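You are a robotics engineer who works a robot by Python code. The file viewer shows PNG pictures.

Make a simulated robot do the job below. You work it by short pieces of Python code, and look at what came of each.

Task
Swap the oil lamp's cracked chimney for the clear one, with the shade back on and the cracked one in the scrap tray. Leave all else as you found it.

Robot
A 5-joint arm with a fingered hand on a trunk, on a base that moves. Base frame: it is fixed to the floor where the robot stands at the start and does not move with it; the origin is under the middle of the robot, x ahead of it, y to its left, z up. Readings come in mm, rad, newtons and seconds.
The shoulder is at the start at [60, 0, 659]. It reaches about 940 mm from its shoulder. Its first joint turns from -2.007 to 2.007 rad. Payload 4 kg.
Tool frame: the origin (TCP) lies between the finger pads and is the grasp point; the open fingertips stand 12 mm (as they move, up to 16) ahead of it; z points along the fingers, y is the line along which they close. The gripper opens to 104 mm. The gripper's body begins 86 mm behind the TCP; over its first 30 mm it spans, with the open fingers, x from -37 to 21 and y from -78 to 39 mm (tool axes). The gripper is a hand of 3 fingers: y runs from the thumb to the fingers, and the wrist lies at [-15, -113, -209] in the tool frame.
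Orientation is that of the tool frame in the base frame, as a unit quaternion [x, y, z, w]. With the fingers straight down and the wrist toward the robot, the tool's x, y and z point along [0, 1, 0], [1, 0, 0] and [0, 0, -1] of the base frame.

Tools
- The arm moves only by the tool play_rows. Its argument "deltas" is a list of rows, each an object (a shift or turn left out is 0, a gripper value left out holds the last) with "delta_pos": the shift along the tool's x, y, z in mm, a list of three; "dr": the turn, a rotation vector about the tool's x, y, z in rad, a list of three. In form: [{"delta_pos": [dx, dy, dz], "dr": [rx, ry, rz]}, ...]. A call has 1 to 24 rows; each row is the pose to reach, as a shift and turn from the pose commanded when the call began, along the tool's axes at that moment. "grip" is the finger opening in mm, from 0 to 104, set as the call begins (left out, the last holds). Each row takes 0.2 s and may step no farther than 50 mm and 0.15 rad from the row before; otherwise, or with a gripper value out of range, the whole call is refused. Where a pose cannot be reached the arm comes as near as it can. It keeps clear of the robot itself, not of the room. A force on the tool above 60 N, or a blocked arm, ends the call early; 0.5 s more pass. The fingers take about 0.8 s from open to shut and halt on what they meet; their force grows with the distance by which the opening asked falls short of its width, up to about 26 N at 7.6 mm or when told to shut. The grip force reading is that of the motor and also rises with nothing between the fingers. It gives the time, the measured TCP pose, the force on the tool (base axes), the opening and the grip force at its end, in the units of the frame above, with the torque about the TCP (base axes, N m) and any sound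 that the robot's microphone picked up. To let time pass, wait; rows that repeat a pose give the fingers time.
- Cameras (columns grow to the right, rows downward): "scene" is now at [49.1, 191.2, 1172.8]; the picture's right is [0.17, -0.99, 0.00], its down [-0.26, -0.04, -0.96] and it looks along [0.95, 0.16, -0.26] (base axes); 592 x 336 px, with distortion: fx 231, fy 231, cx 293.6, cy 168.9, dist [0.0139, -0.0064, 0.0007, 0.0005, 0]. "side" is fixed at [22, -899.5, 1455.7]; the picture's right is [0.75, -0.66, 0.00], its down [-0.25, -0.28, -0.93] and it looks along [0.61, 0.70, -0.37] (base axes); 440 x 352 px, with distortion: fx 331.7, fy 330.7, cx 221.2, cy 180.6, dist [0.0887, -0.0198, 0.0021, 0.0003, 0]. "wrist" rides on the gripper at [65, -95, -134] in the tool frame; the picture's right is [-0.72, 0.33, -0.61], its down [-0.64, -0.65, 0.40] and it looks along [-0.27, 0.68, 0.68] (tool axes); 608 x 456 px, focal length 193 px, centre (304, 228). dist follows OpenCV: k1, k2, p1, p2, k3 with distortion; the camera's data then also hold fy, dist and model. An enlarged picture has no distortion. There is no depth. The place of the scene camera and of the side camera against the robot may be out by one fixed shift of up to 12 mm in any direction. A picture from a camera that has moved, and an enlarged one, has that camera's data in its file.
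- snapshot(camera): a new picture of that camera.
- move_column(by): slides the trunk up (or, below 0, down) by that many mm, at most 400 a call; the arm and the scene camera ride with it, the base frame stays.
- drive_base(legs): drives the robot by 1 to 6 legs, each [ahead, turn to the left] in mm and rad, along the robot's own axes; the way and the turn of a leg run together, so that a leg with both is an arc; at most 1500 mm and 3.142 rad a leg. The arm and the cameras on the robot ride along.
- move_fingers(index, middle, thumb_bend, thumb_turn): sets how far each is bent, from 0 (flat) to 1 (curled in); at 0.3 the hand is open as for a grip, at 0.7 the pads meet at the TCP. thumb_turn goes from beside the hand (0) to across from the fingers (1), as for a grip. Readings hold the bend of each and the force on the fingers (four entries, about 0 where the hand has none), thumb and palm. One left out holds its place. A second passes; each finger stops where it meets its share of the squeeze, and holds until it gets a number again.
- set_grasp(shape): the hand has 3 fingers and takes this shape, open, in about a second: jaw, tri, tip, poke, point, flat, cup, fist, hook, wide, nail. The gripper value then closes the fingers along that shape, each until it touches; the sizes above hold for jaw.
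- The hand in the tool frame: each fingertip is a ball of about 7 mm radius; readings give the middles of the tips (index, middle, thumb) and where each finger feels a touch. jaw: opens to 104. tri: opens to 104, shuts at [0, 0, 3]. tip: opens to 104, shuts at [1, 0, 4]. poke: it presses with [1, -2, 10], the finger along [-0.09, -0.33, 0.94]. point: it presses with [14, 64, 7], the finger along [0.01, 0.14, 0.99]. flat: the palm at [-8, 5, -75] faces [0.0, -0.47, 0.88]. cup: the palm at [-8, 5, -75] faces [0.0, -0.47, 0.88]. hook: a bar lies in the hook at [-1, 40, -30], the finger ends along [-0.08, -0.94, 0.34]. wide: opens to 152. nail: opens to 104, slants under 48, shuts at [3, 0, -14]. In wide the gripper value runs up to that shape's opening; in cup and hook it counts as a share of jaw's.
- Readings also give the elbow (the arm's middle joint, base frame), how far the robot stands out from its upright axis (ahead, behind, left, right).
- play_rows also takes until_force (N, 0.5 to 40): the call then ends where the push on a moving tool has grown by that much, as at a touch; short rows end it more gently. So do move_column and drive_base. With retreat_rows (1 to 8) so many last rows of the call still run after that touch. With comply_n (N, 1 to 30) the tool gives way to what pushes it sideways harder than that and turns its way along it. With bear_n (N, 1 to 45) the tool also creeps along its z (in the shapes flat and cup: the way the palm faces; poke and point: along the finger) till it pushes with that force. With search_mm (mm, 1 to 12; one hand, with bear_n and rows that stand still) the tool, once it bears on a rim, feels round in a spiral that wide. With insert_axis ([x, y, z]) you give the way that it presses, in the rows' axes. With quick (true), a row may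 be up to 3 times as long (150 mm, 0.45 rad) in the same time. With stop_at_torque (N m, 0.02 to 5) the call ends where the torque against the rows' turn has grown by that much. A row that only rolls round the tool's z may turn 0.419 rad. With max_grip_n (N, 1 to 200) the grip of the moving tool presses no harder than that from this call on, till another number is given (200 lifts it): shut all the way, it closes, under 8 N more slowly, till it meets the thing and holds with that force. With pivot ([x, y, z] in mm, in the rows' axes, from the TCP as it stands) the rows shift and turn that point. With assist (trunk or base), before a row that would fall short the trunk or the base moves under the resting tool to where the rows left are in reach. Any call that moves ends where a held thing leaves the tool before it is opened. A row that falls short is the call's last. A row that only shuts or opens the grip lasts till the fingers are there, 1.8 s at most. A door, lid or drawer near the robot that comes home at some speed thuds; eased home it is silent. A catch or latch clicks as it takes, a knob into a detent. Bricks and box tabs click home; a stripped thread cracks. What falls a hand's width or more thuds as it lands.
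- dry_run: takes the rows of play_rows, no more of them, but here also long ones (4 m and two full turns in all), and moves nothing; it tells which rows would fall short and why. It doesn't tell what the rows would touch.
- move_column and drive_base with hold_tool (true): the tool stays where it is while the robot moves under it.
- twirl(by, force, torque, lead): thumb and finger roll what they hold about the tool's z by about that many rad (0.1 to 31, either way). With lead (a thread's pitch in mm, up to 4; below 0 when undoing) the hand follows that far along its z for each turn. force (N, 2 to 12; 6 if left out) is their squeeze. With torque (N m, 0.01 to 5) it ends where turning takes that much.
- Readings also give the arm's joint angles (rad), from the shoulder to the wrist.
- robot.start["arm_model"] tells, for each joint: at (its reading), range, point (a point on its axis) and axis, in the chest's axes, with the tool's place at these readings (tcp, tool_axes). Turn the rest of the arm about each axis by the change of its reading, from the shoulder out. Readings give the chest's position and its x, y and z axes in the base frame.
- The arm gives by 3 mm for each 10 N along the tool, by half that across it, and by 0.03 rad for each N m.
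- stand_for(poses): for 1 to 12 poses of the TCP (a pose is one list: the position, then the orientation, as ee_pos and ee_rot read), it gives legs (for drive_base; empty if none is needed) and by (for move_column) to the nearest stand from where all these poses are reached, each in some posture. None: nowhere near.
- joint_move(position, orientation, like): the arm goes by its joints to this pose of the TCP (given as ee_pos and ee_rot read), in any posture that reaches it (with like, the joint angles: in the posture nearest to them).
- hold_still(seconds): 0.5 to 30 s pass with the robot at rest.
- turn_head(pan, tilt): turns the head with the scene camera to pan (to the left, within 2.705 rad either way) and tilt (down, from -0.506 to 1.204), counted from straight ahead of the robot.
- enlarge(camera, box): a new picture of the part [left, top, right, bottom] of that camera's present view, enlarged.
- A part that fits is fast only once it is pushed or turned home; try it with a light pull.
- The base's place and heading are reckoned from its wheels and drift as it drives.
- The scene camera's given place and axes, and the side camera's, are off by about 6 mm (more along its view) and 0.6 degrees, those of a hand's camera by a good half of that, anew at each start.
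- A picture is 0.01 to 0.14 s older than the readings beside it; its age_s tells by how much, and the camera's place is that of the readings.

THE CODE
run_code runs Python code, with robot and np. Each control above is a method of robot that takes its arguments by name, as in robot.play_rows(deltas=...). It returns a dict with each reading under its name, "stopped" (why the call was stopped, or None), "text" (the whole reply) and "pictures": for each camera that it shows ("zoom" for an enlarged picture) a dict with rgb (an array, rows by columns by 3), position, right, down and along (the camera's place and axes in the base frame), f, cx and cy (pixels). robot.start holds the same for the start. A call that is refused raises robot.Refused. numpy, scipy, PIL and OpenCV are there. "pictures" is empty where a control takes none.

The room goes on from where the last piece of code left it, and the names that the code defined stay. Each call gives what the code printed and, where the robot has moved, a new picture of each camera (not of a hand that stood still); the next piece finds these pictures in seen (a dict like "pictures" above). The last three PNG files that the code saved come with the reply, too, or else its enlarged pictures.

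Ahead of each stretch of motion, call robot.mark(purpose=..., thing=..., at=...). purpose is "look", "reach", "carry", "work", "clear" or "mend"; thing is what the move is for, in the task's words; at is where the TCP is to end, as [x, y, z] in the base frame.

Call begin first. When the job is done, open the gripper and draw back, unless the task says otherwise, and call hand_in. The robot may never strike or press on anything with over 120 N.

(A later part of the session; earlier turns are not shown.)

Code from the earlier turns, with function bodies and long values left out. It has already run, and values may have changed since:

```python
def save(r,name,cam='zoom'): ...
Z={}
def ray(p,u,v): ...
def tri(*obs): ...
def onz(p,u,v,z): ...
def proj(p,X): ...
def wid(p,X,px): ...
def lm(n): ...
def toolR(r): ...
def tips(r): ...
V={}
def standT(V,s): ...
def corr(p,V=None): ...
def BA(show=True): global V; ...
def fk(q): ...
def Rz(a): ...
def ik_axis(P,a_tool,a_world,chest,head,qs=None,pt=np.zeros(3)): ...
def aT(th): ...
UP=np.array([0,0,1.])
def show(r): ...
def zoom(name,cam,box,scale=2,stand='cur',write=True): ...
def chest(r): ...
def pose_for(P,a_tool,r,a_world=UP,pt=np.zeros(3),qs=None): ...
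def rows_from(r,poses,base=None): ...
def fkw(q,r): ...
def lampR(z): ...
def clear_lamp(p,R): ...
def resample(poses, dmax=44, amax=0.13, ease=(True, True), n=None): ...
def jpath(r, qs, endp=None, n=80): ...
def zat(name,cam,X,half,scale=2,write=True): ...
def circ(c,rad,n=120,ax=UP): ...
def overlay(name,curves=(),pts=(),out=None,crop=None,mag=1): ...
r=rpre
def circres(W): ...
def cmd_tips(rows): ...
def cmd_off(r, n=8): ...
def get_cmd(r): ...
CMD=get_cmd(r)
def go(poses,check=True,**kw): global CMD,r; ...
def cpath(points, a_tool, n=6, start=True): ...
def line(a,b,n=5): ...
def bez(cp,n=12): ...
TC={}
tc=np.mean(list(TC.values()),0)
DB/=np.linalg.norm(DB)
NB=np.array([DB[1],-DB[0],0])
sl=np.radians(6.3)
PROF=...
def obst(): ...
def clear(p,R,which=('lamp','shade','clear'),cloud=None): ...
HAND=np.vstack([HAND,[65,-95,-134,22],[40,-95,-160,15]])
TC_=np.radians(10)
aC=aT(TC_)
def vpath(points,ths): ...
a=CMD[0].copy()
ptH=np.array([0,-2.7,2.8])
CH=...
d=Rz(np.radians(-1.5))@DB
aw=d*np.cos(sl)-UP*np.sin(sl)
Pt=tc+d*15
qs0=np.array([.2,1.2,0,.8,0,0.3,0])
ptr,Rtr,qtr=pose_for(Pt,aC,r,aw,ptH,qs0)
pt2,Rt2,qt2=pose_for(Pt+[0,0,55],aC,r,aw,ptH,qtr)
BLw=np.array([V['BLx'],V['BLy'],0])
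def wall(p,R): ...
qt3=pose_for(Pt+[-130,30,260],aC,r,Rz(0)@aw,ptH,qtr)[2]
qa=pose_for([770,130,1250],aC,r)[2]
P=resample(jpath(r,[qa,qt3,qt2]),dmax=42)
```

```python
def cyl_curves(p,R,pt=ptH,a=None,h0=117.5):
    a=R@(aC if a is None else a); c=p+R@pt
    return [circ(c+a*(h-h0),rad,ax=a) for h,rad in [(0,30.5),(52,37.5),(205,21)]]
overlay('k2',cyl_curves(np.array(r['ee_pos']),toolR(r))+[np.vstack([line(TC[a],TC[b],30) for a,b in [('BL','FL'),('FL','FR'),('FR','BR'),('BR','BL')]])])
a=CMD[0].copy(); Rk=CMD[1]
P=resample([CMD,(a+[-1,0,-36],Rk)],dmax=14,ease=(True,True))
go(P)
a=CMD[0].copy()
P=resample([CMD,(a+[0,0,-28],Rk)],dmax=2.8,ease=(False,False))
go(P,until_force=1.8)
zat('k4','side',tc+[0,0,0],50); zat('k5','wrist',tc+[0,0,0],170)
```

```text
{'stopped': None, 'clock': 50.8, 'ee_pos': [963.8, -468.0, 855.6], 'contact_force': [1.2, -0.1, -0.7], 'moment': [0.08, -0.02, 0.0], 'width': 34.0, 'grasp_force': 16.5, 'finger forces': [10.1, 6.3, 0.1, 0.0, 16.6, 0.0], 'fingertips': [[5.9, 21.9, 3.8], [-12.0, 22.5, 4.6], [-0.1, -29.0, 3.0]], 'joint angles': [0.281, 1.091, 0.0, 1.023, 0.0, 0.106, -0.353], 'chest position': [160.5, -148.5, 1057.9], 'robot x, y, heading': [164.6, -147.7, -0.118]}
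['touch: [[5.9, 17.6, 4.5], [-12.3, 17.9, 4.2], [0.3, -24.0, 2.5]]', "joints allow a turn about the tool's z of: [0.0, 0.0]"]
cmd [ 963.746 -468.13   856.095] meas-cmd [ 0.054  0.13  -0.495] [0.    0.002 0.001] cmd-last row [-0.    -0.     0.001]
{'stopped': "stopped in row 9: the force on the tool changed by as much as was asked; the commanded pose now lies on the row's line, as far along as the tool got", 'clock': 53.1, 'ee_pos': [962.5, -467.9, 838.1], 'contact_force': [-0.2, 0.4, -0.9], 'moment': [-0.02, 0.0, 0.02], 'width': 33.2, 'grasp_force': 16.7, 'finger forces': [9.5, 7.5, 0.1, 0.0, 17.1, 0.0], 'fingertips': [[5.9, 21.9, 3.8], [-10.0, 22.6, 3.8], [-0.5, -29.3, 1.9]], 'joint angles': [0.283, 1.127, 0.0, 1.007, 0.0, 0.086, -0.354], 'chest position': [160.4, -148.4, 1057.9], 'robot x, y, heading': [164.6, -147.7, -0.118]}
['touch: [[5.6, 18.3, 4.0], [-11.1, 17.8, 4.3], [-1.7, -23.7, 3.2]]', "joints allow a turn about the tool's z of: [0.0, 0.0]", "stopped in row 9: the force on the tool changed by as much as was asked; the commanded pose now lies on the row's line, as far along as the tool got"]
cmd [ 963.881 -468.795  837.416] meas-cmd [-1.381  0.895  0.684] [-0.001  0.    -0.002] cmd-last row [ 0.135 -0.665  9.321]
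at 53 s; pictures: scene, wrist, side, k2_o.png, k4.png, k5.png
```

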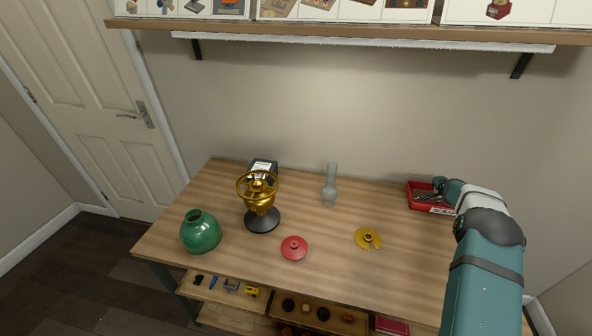

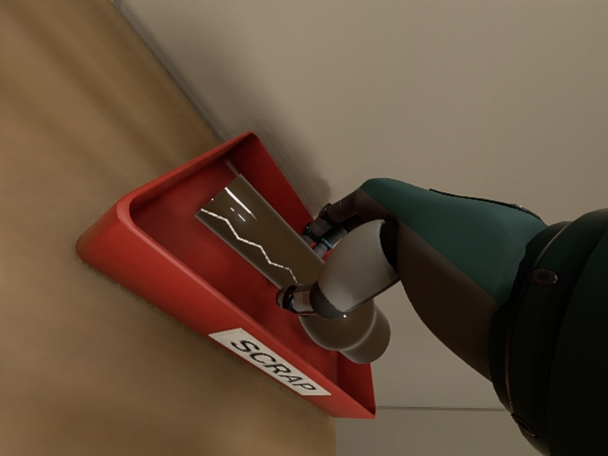

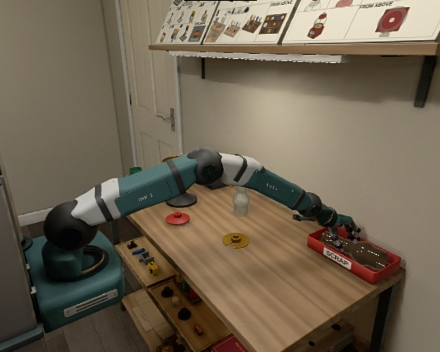

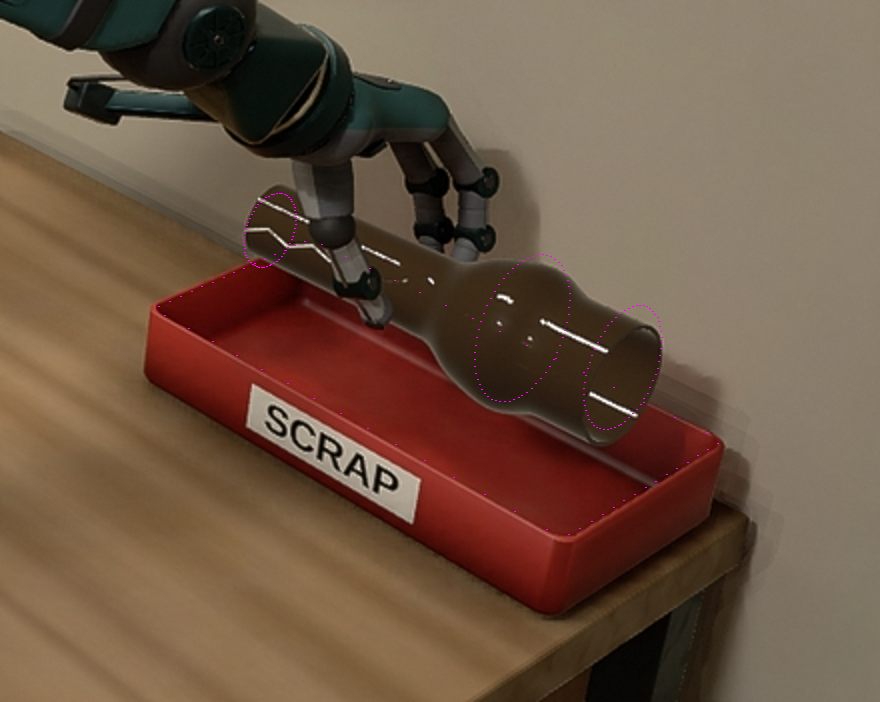

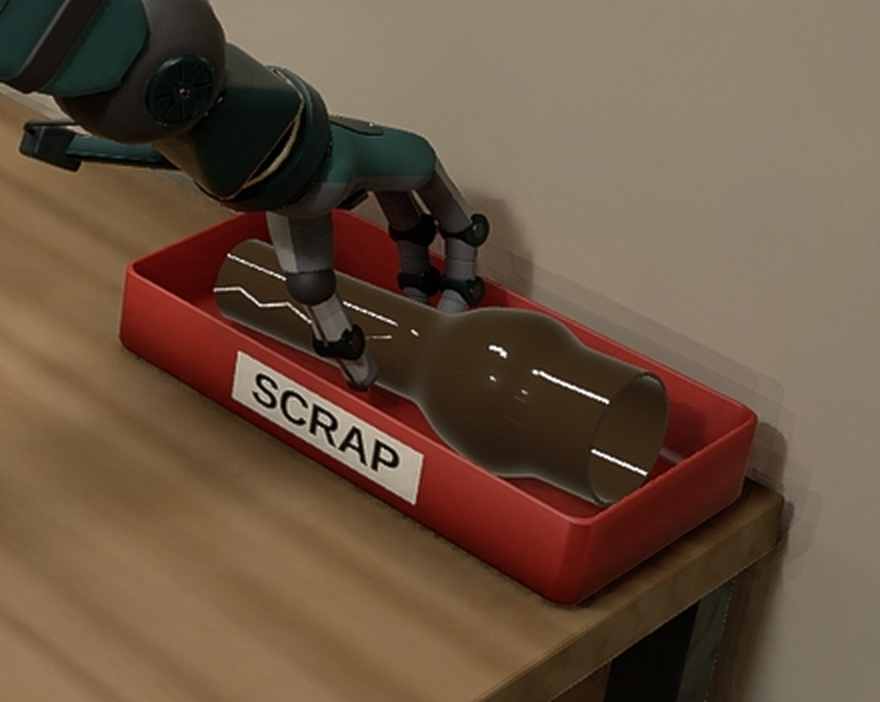

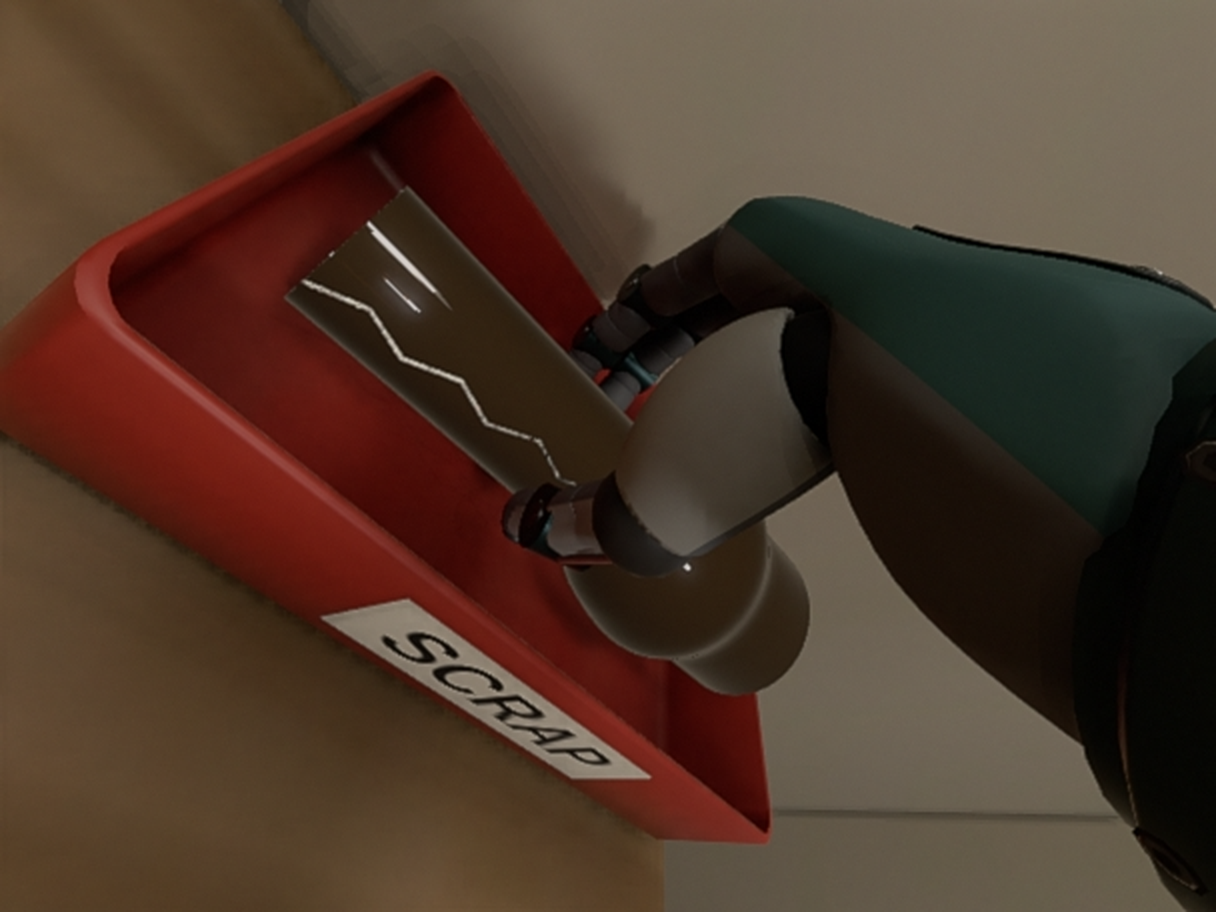

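```python
robot.mark(purpose='clear',thing='cracked chimney',at=[float(x) for x in CMD[0]+[-12,10,70]])
go([CMD],check=False,grip=58)
pn,Rn,qn=pose_for([V['Nx'],V['Ny'],V['T']+118],aC,r,pt=np.array([0,-2.3,3.0])); fwn=Rn[:,2]*[1,1,0]; fwn/=np.linalg.norm(fwn); print(pn,qn)
c,h=chest(r)
def q_of(p,R,qs): return ik_axis(p,aC,R@aC,c,h,qs)[0]
qnow=np.array(r['joint angles'])
q1=q_of(CMD[0]+[-15,10,170],CMD[1],qnow)
q2=pose_for(pn-fwn*230+[0,0,90],aC,r)[2]; q2[6]=1.2
q3=pose_for(pn-fwn*130,aC,r)[2]
q4=pose_for(pn-fwn*50,aC,r)[2]
PJ=jpath(r,[q1,q1,q2,q3,q4]); PJ[0]=CMD
PL=[PJ[-1]]+vpath(line(pn-fwn*50,pn,3),[TC_]*3)
P=resample(PJ,dmax=42,amax=0.14,ease=(True,False))+resample(PL,dmax=22,ease=(False,True))
for p,R in P: print(p.round(),clear(p,R),wall(p,R)[1],int(((p+HAND[:,:3]@R.T)[:,2]-HAND[:,3]).min()))
print(len(P))
zat('k6','side',tc+[0,0,0],50)
```

```text
{'stopped': None, 'clock': 54.8, 'ee_pos': [964.1, -467.3, 837.5], 'contact_force': [0.5, 0.9, 0.5], 'moment': [-0.02, 0.01, -0.01], 'width': 59.4, 'grasp_force': 0.0, 'finger forces': [0.0, 0.0, 0.0, 0.0, 0.0, 0.0], 'fingertips': [[6.2, 36.1, 4.0], [-9.8, 35.8, 3.4], [0.0, -38.3, 3.6]], 'joint angles': [0.281, 1.129, 0.0, 1.007, 0.0, 0.084, -0.353], 'chest position': [160.4, -148.5, 1057.9], 'robot x, y, heading': [164.6, -147.7, -0.118]}
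['mean force: [-0.06, 0.23, -0.02]', "joints allow a turn about the tool's z of: [0.0, 0.0]"]
cmd [ 963.76  -468.706  837.875] meas-cmd [ 0.34   1.406 -0.375] [-0.001  0.    -0.002] cmd-last row [-0.121  0.089  0.458]
[913.12  -27.597 919.225] [-0.248  0.878  0.     1.825  0.    -0.993  1.465]
[ 964. -467.  852.] [495, 720, 285] 325 825
[ 964. -466.  881.] [493, 723, 290] 297 853
[ 962. -460.  921.] [486, 724, 285] 258 893
[ 958. -438.  953.] [466, 710, 267] 234 921
[ 955. -409.  960.] [441, 687, 244] 238 926
[ 951. -380.  960.] [416, 662, 222] 251 923
[ 944. -351.  957.] [391, 638, 203] 268 918
[ 936. -322.  953.] [368, 614, 187] 288 914
[ 925. -294.  949.] [347, 592, 175] 309 911
[ 913. -266.  946.] [328, 571, 169] 330 909
[ 900. -239.  944.] [311, 551, 143] 352 909
[ 886. -213.  942.] [297, 534, 122] 363 911
[ 871. -187.  941.] [286, 518, 105] 371 913
[ 858. -160.  939.] [266, 490, 94] 371 916
[ 850. -132.  935.] [237, 460, 83] 372 909
[855. -96. 926.] [205, 427, 66] 380 889
[878. -63. 919.] [179, 403, 42] 386 880
[889. -51. 919.] [171, 396, 33] 386 880
[901. -40. 919.] [164, 390, 27] 386 880
[909. -32. 919.] [159, 386, 25] 386 880
[913. -28. 919.] [157, 384, 24] 386 880
21
at 55 s; pictures: scene, wrist, side, k6.png
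```

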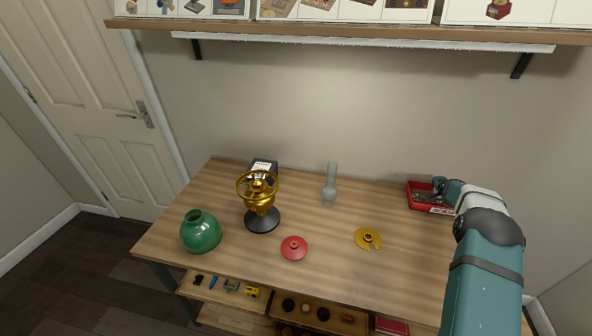

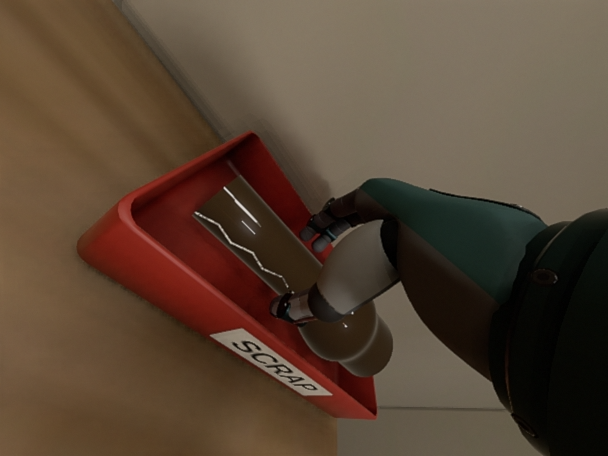

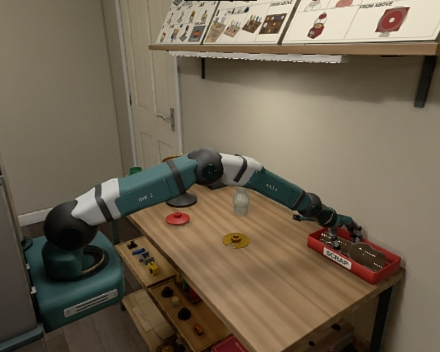

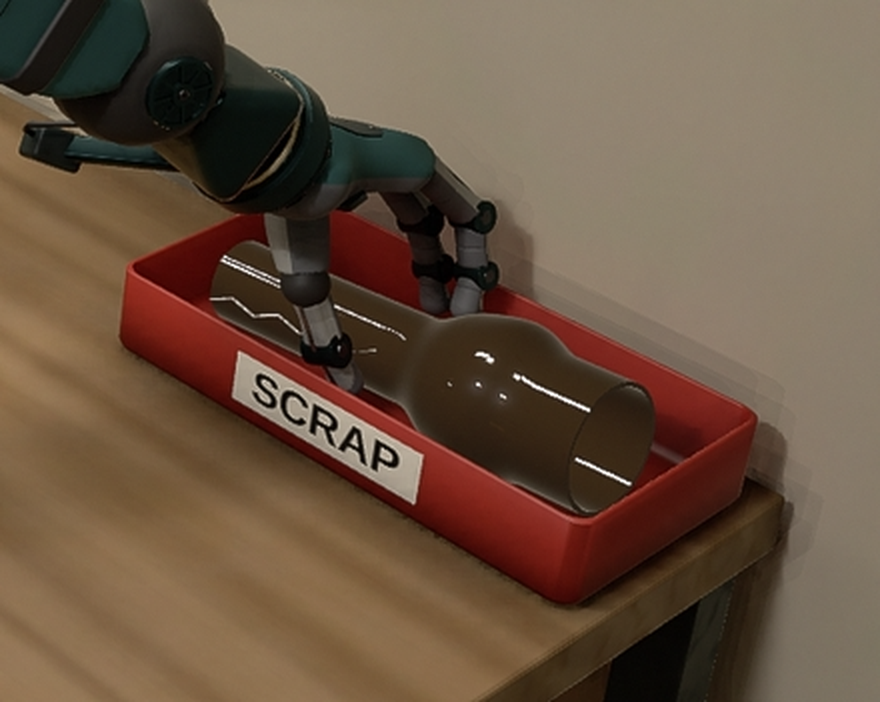

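```python
q1=q_of(CMD[0]+[-30,10,170],CMD[1],qnow)
q4=pose_for(pn-fwn*60,aC,r)[2]
q3=pose_for(pn-fwn*140,aC,r)[2]
PJ=jpath(r,[q1,q1,q2,q3,q4]); PJ[0]=CMD
P=resample(PJ,dmax=42,amax=0.14)
print([tuple(p.round()) for p,R in P[:3]],len(P))
robot.mark(purpose='reach',thing='clear chimney',at=[float(x) for x in pn])
go(P)
zat('n1','scene',[V['Nx'],V['Ny'],905],32); zat('n2','side',[V['Nx'],V['Ny'],905],34); zat('n3','wrist',[V['Nx'],V['Ny'],905],110)
```

```text
[(np.float64(963.0), np.float64(-467.0), np.float64(852.0)), (np.float64(961.0), np.float64(-467.0), np.float64(881.0)), (np.float64(955.0), np.float64(-461.0), np.float64(921.0))] 18
{'stopped': None, 'clock': 59.4, 'ee_pos': [869.8, -66.7, 918.6], 'contact_force': [0.1, -0.1, -0.2], 'moment': [-0.02, 0.02, 0.02], 'width': 58.8, 'grasp_force': 0.1, 'finger forces': [0.0, 0.0, 0.0, 0.1, 0.1, 0.1], 'fingertips': [[6.2, 36.1, 4.0], [-9.8, 35.8, 3.4], [0.2, -36.5, 2.7]], 'joint angles': [-0.197, 0.812, 0.0, 2.004, 0.0, -1.107, 1.463], 'chest position': [160.3, -148.3, 1057.9], 'robot x, y, heading': [164.6, -147.7, -0.118]}
["joints allow a turn about the tool's z of: [0.349, 0.0]"]
cmd [870.592 -69.211 918.557] meas-cmd [-0.792  2.511  0.043] [-0.002 -0.002  0.004] cmd-last row [-0.034  0.744 -0.669]
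at 59 s; pictures: scene, wrist, side, n1.png, n2.png, n3.png
```

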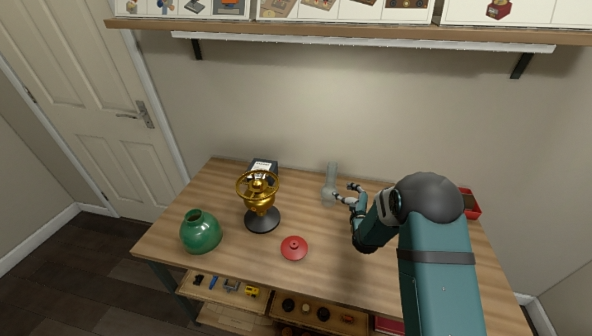

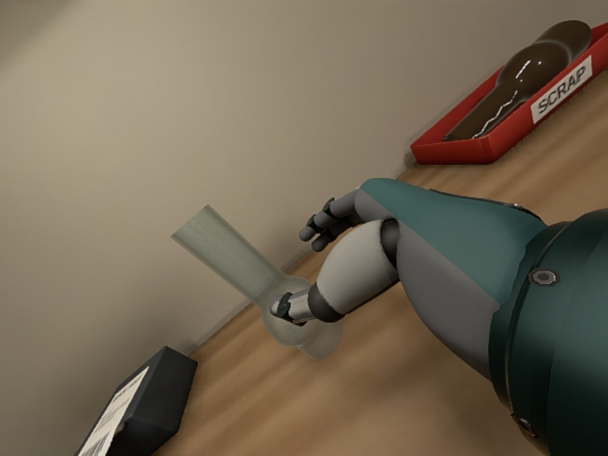

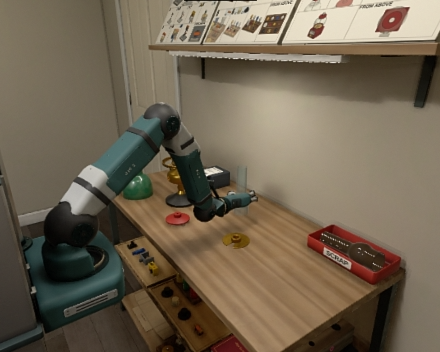

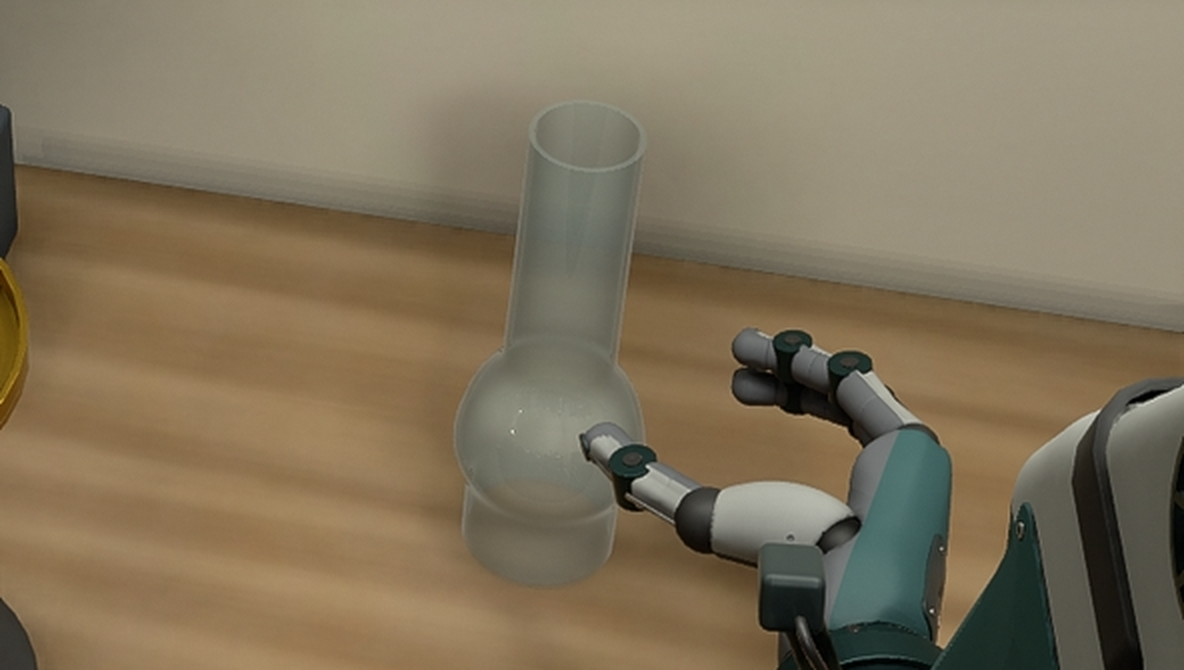

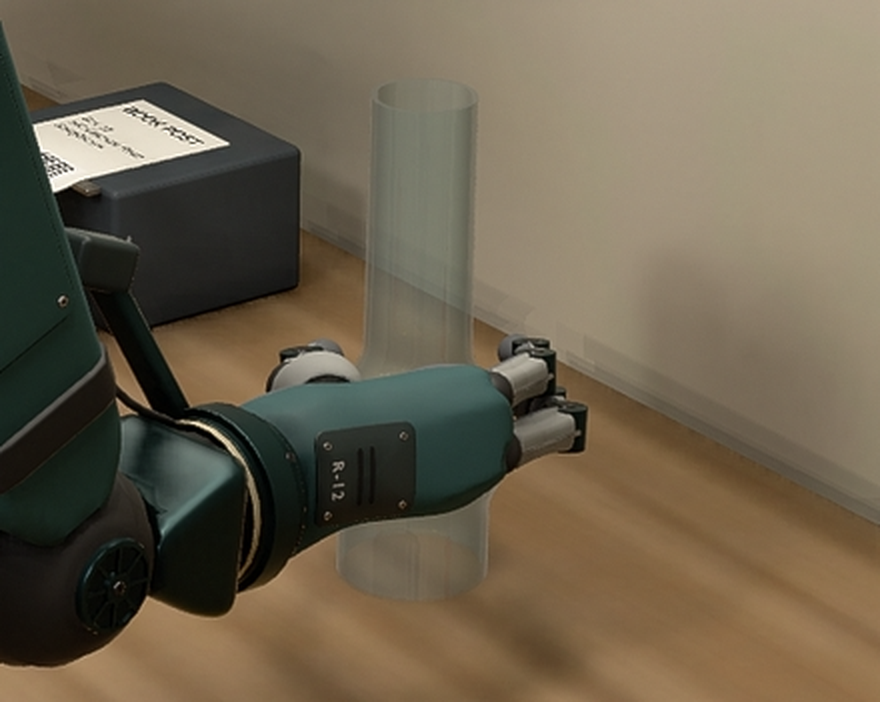

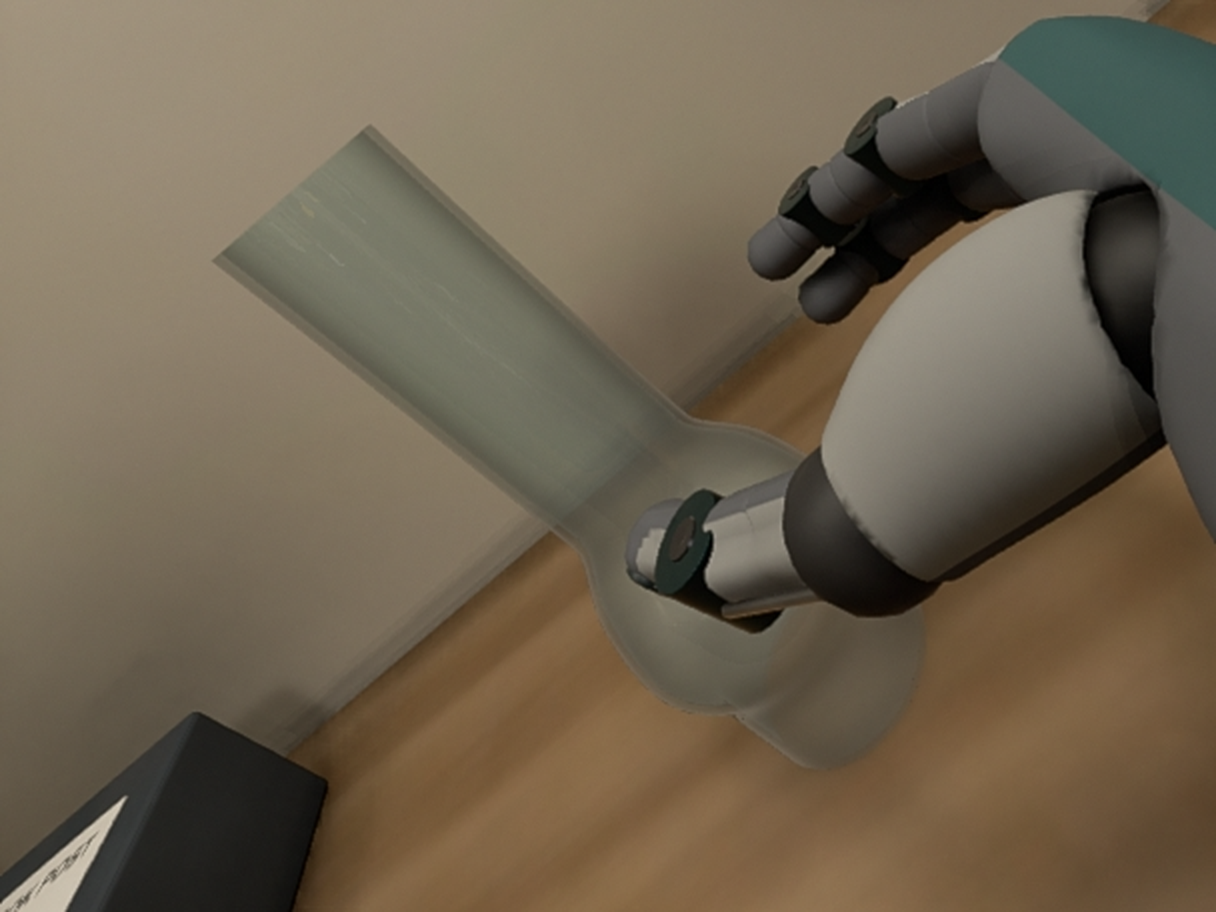

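```python
X,e=tri((corr(Z['n1']),587.5,135),(corr(Z['n2']),425.5,96),(corr(Z['n3']),293,192)); print(X,e,V['Nx'],V['Ny'],V['ntop'])
X2,e=tri((corr(Z['n1']),587.5,135),(corr(Z['n3']),293,192)); print(X2,e)
print('cracked ref',tri((corr(Z['c1']),544.5,149.5),(corr(Z['c2']),412,107),(corr(Z['c3']),290,140)))
print('tips',proj(corr(Z['n1']),tips(r)),proj(corr(Z['n3']),tips(r)))
```

```text
[ 915.   -23.6 1004.6] [0.3, 0.6, 0.7] 913.588781305663 -23.88197301118133 1005.5713357104863
[ 916.1  -23.7 1004.1] [0.1, 0.1]
cracked ref (array([ 792.4,  235.2, 1189.6]), [0.2, 0.4, 0.3])
tips [[747.1   349.067]
 [747.105 385.178]
 [604.244 444.942]] [[766.122 255.886]
 [814.358 296.474]
 [661.763 549.256]]
at 59 s; pictures: none, as the robot has not moved
```

```python
pn,Rn,qn=pose_for([914.3,-23.8,V['T']+118],aC,r,pt=np.array([0,-1.8,3.0]))
P=resample(cpath(line(CMD[0],pn,4),aC),dmax=15)
go(P,grip=76)
print('chimney in tool',toolR(r).T@(np.array([914.3,-23.8,r['ee_pos'][2]])-r['ee_pos']))
```

```text
{'stopped': None, 'clock': 61.1, 'ee_pos': [913.2, -27.8, 920.8], 'contact_force': [0.4, 0.0, -0.3], 'moment': [-0.04, -0.01, 0.02], 'width': 77.9, 'grasp_force': 0.1, 'finger forces': [0.0, 0.0, 0.0, 0.1, 0.0, 0.1], 'fingertips': [[5.8, 45.0, 4.1], [-10.9, 44.3, 4.2], [0.6, -46.1, 3.3]], 'joint angles': [-0.25, 0.873, 0.0, 1.827, 0.0, -0.991, 1.464], 'chest position': [160.4, -148.3, 1057.9], 'robot x, y, heading': [164.6, -147.7, -0.118]}
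["joints allow a turn about the tool's z of: [0.349, 0.0]"]
cmd [913.509 -27.545 919.632] meas-cmd [-0.309 -0.255  1.168] [-0.002  0.001  0.   ] cmd-last row [ 0.029 -0.384  0.407]
chimney in tool [ 0.634 -2.055  3.548]
at 61 s; pictures: scene, wrist, side
```

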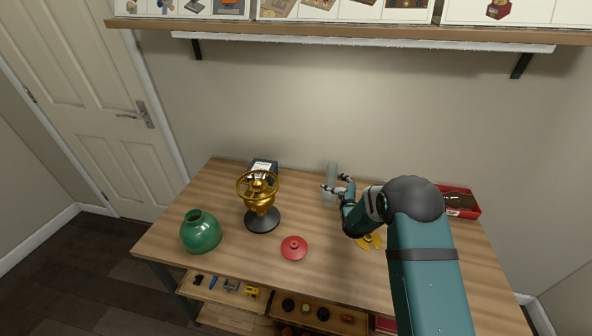

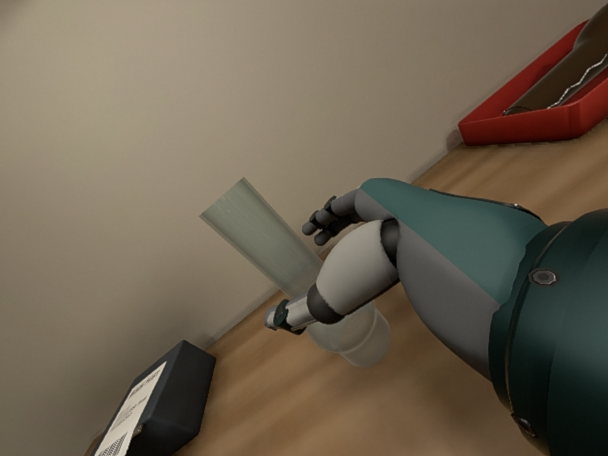

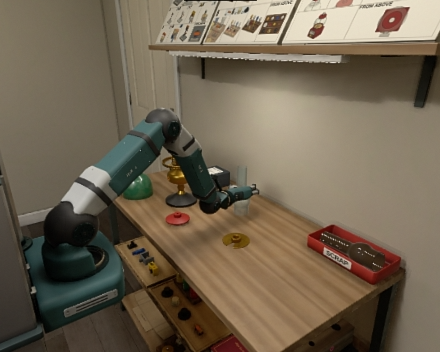

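```python
go([CMD],check=False,grip=0,max_grip_n=17); rn=r
zat('n4','scene',[V['Nx'],V['Ny'],905],32); zat('n5','side',[V['Nx'],V['Ny'],905],34); zat('n6','wrist',[V['Nx'],V['Ny'],915],130)
```

```text
{'stopped': None, 'clock': 63.4, 'ee_pos': [913.2, -27.7, 921.0], 'contact_force': [-0.4, 0.1, 0.0], 'moment': [-0.04, 0.02, 0.01], 'width': 35.1, 'grasp_force': 16.5, 'finger forces': [9.6, 6.0, 0.0, 0.0, 15.8, 0.0], 'fingertips': [[6.3, 22.5, 4.5], [-10.9, 22.6, 3.8], [-0.3, -28.7, 2.8]], 'joint angles': [-0.25, 0.873, 0.0, 1.827, 0.0, -0.991, 1.463], 'chest position': [160.4, -148.3, 1057.9], 'robot x, y, heading': [164.6, -147.7, -0.118]}
['mean force: [-0.02, -0.16, 0.18]', 'touch: [[6.3, 18.1, 3.3], [-10.7, 18.3, 3.7], [0.0, -24.2, 2.5]]', "joints allow a turn about the tool's z of: [0.349, 0.0]"]
cmd [913.407 -27.282 919.734] meas-cmd [-0.207 -0.418  1.266] [-0.002  0.001 -0.   ] cmd-last row [-0.101  0.263  0.101]
at 63 s; pictures: scene, wrist, side, n4.png, n5.png, n6.png
```

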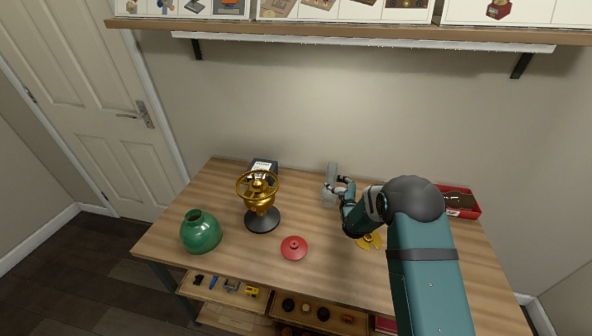

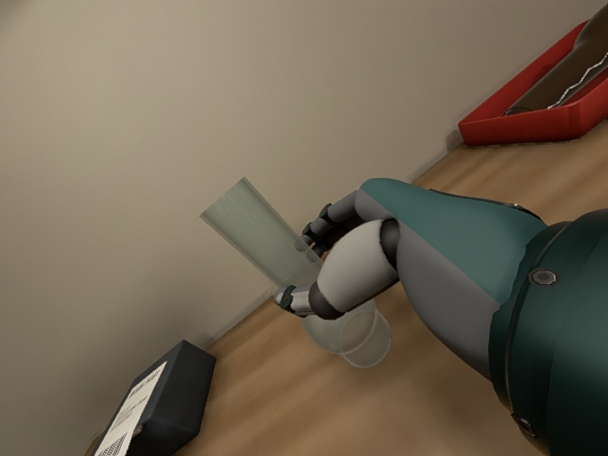

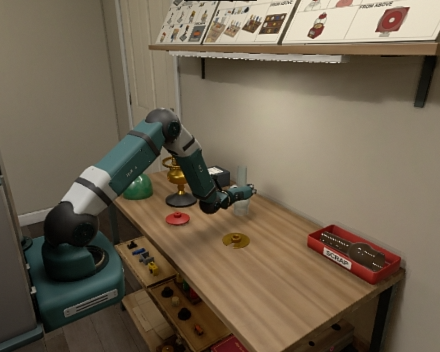

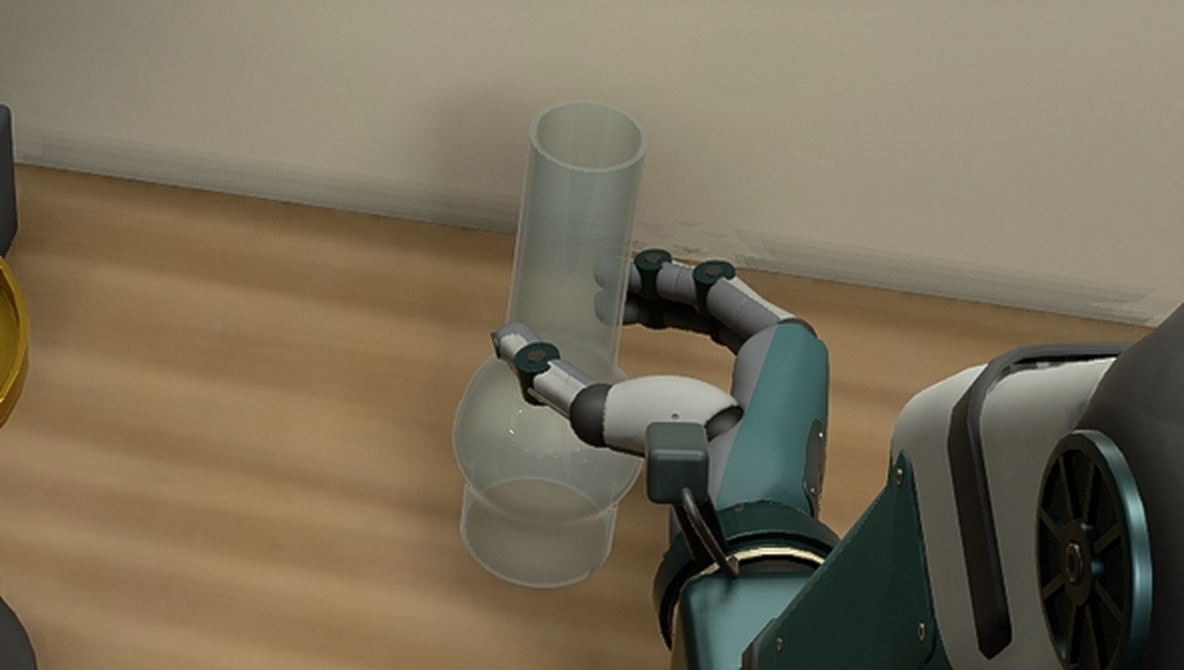

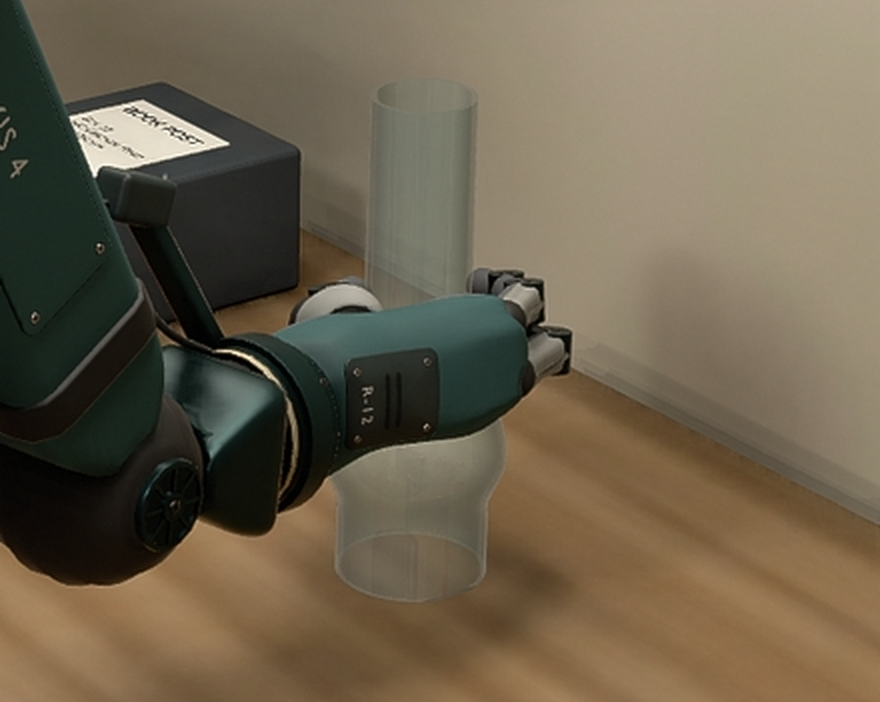

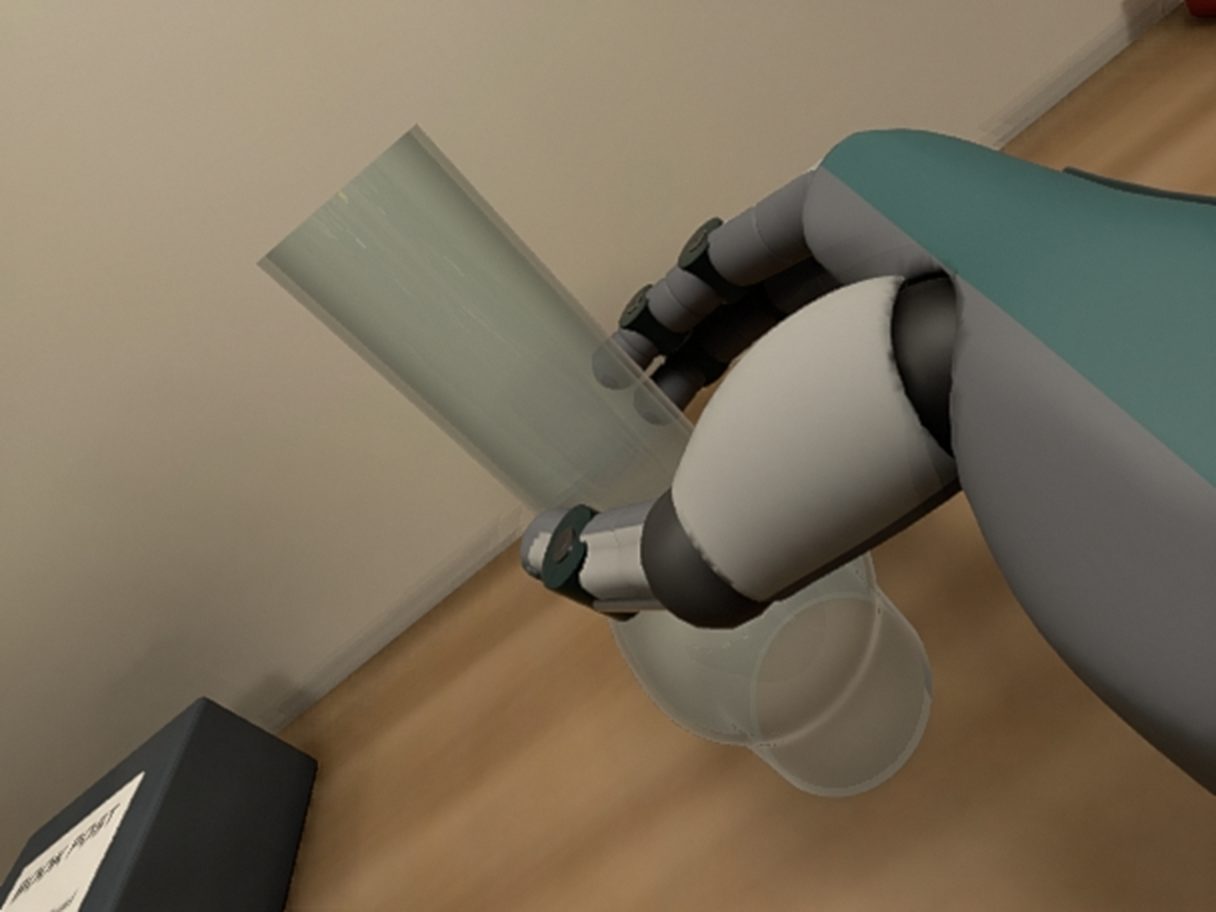

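```python
ptN=np.array([0.6,-2.7,3.5]); HN=120.3
CHN=np.array([[*(ptN+aC*(h-HN)+31*(np.cos(t)*np.array([0,1,0])+np.sin(t)*np.cross(aC,[0,1,0]))),1] for h in (0,50) for t in np.linspace(0,2*np.pi,16)])
pin,Rin,qin=pose_for([V['Lx'],V['Ly'],1026+HN],aC,r,pt=ptN); print(pin)
a=CMD[0].copy()
pts=bez([a,a+[0,0,170],[850,90,1215],pin+[0,0,70],pin],26)
P=resample(cpath(pts,aC),dmax=36)
for p,R in P: print(p.round(),clear(p,R,('lamp','shade')),clear(p,R,('lamp',),CHN))
assert min(clear(p,R,('lamp',),CHN)[0] for p,R in P[:-3])>20
robot.mark(purpose='carry',thing='clear chimney',at=[float(pin[0]),float(pin[1]),1105.])
go(P)
zat('i1','scene',[791,236,1030],26); zat('i2','side',[791,236,1020],22); zat('i3','wrist',[791,236,1030],55)
zat('i4','scene',[791,236,1200],22,write=False); zat('i5','side',[791,236,1200],22,write=False); zat('i6','wrist',[791,236,1180],90,write=False)
```

```text
[ 792.426  230.541 1146.317]
[913. -27. 932.] [152, 386] [181]
[912. -25. 957.] [144, 390] [180]
[909. -19. 992.] [136, 394] [177]
[ 904.   -9. 1025.] [129, 395] [158]
[ 897.    5. 1057.] [127, 393] [141]
[ 888.   22. 1087.] [129, 391] [122]
[ 878.   42. 1114.] [135, 387] [98]
[ 867.   66. 1138.] [145, 380] [76]
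[ 854.   92. 1158.] [148, 369] [62]
[ 841.  121. 1174.] [152, 356] [61]
[ 827.  151. 1184.] [157, 341] [50]
[ 813.  184. 1187.] [159, 321] [49]
[ 799.  214. 1177.] [146, 295] [40]
[ 793.  229. 1158.] [124, 271] [21]
[ 792.  231. 1146.] [112, 260] [9]
{'stopped': None, 'clock': 66.9, 'ee_pos': [793.0, 230.8, 1145.5], 'contact_force': [-1.1, 0.0, -1.1], 'moment': [-0.01, -0.02, -0.02], 'width': 34.5, 'grasp_force': 17.0, 'finger forces': [10.8, 5.7, 0.0, 0.0, 16.3, 0.0], 'fingertips': [[6.3, 22.5, 4.5], [-11.5, 22.0, 3.8], [1.5, -29.1, 3.1]], 'joint angles': [-0.66, 0.365, 0.0, 1.887, 0.0, -0.543, 1.464], 'chest position': [160.4, -148.2, 1057.9], 'robot x, y, heading': [164.6, -147.7, -0.118]}
['touch: [[7.1, 18.2, 3.8], [-10.6, 17.2, 4.3], [1.0, -24.8, 1.6]]', "joints allow a turn about the tool's z of: [0.349, 0.0]"]
cmd [ 792.195  230.451 1146.731] meas-cmd [ 0.805  0.349 -1.231] [ 0.002 -0.002  0.003] cmd-last row [-0.231 -0.091  0.414]
at 67 s; pictures: scene, wrist, side, i1.png, i2.png, i3.png
```

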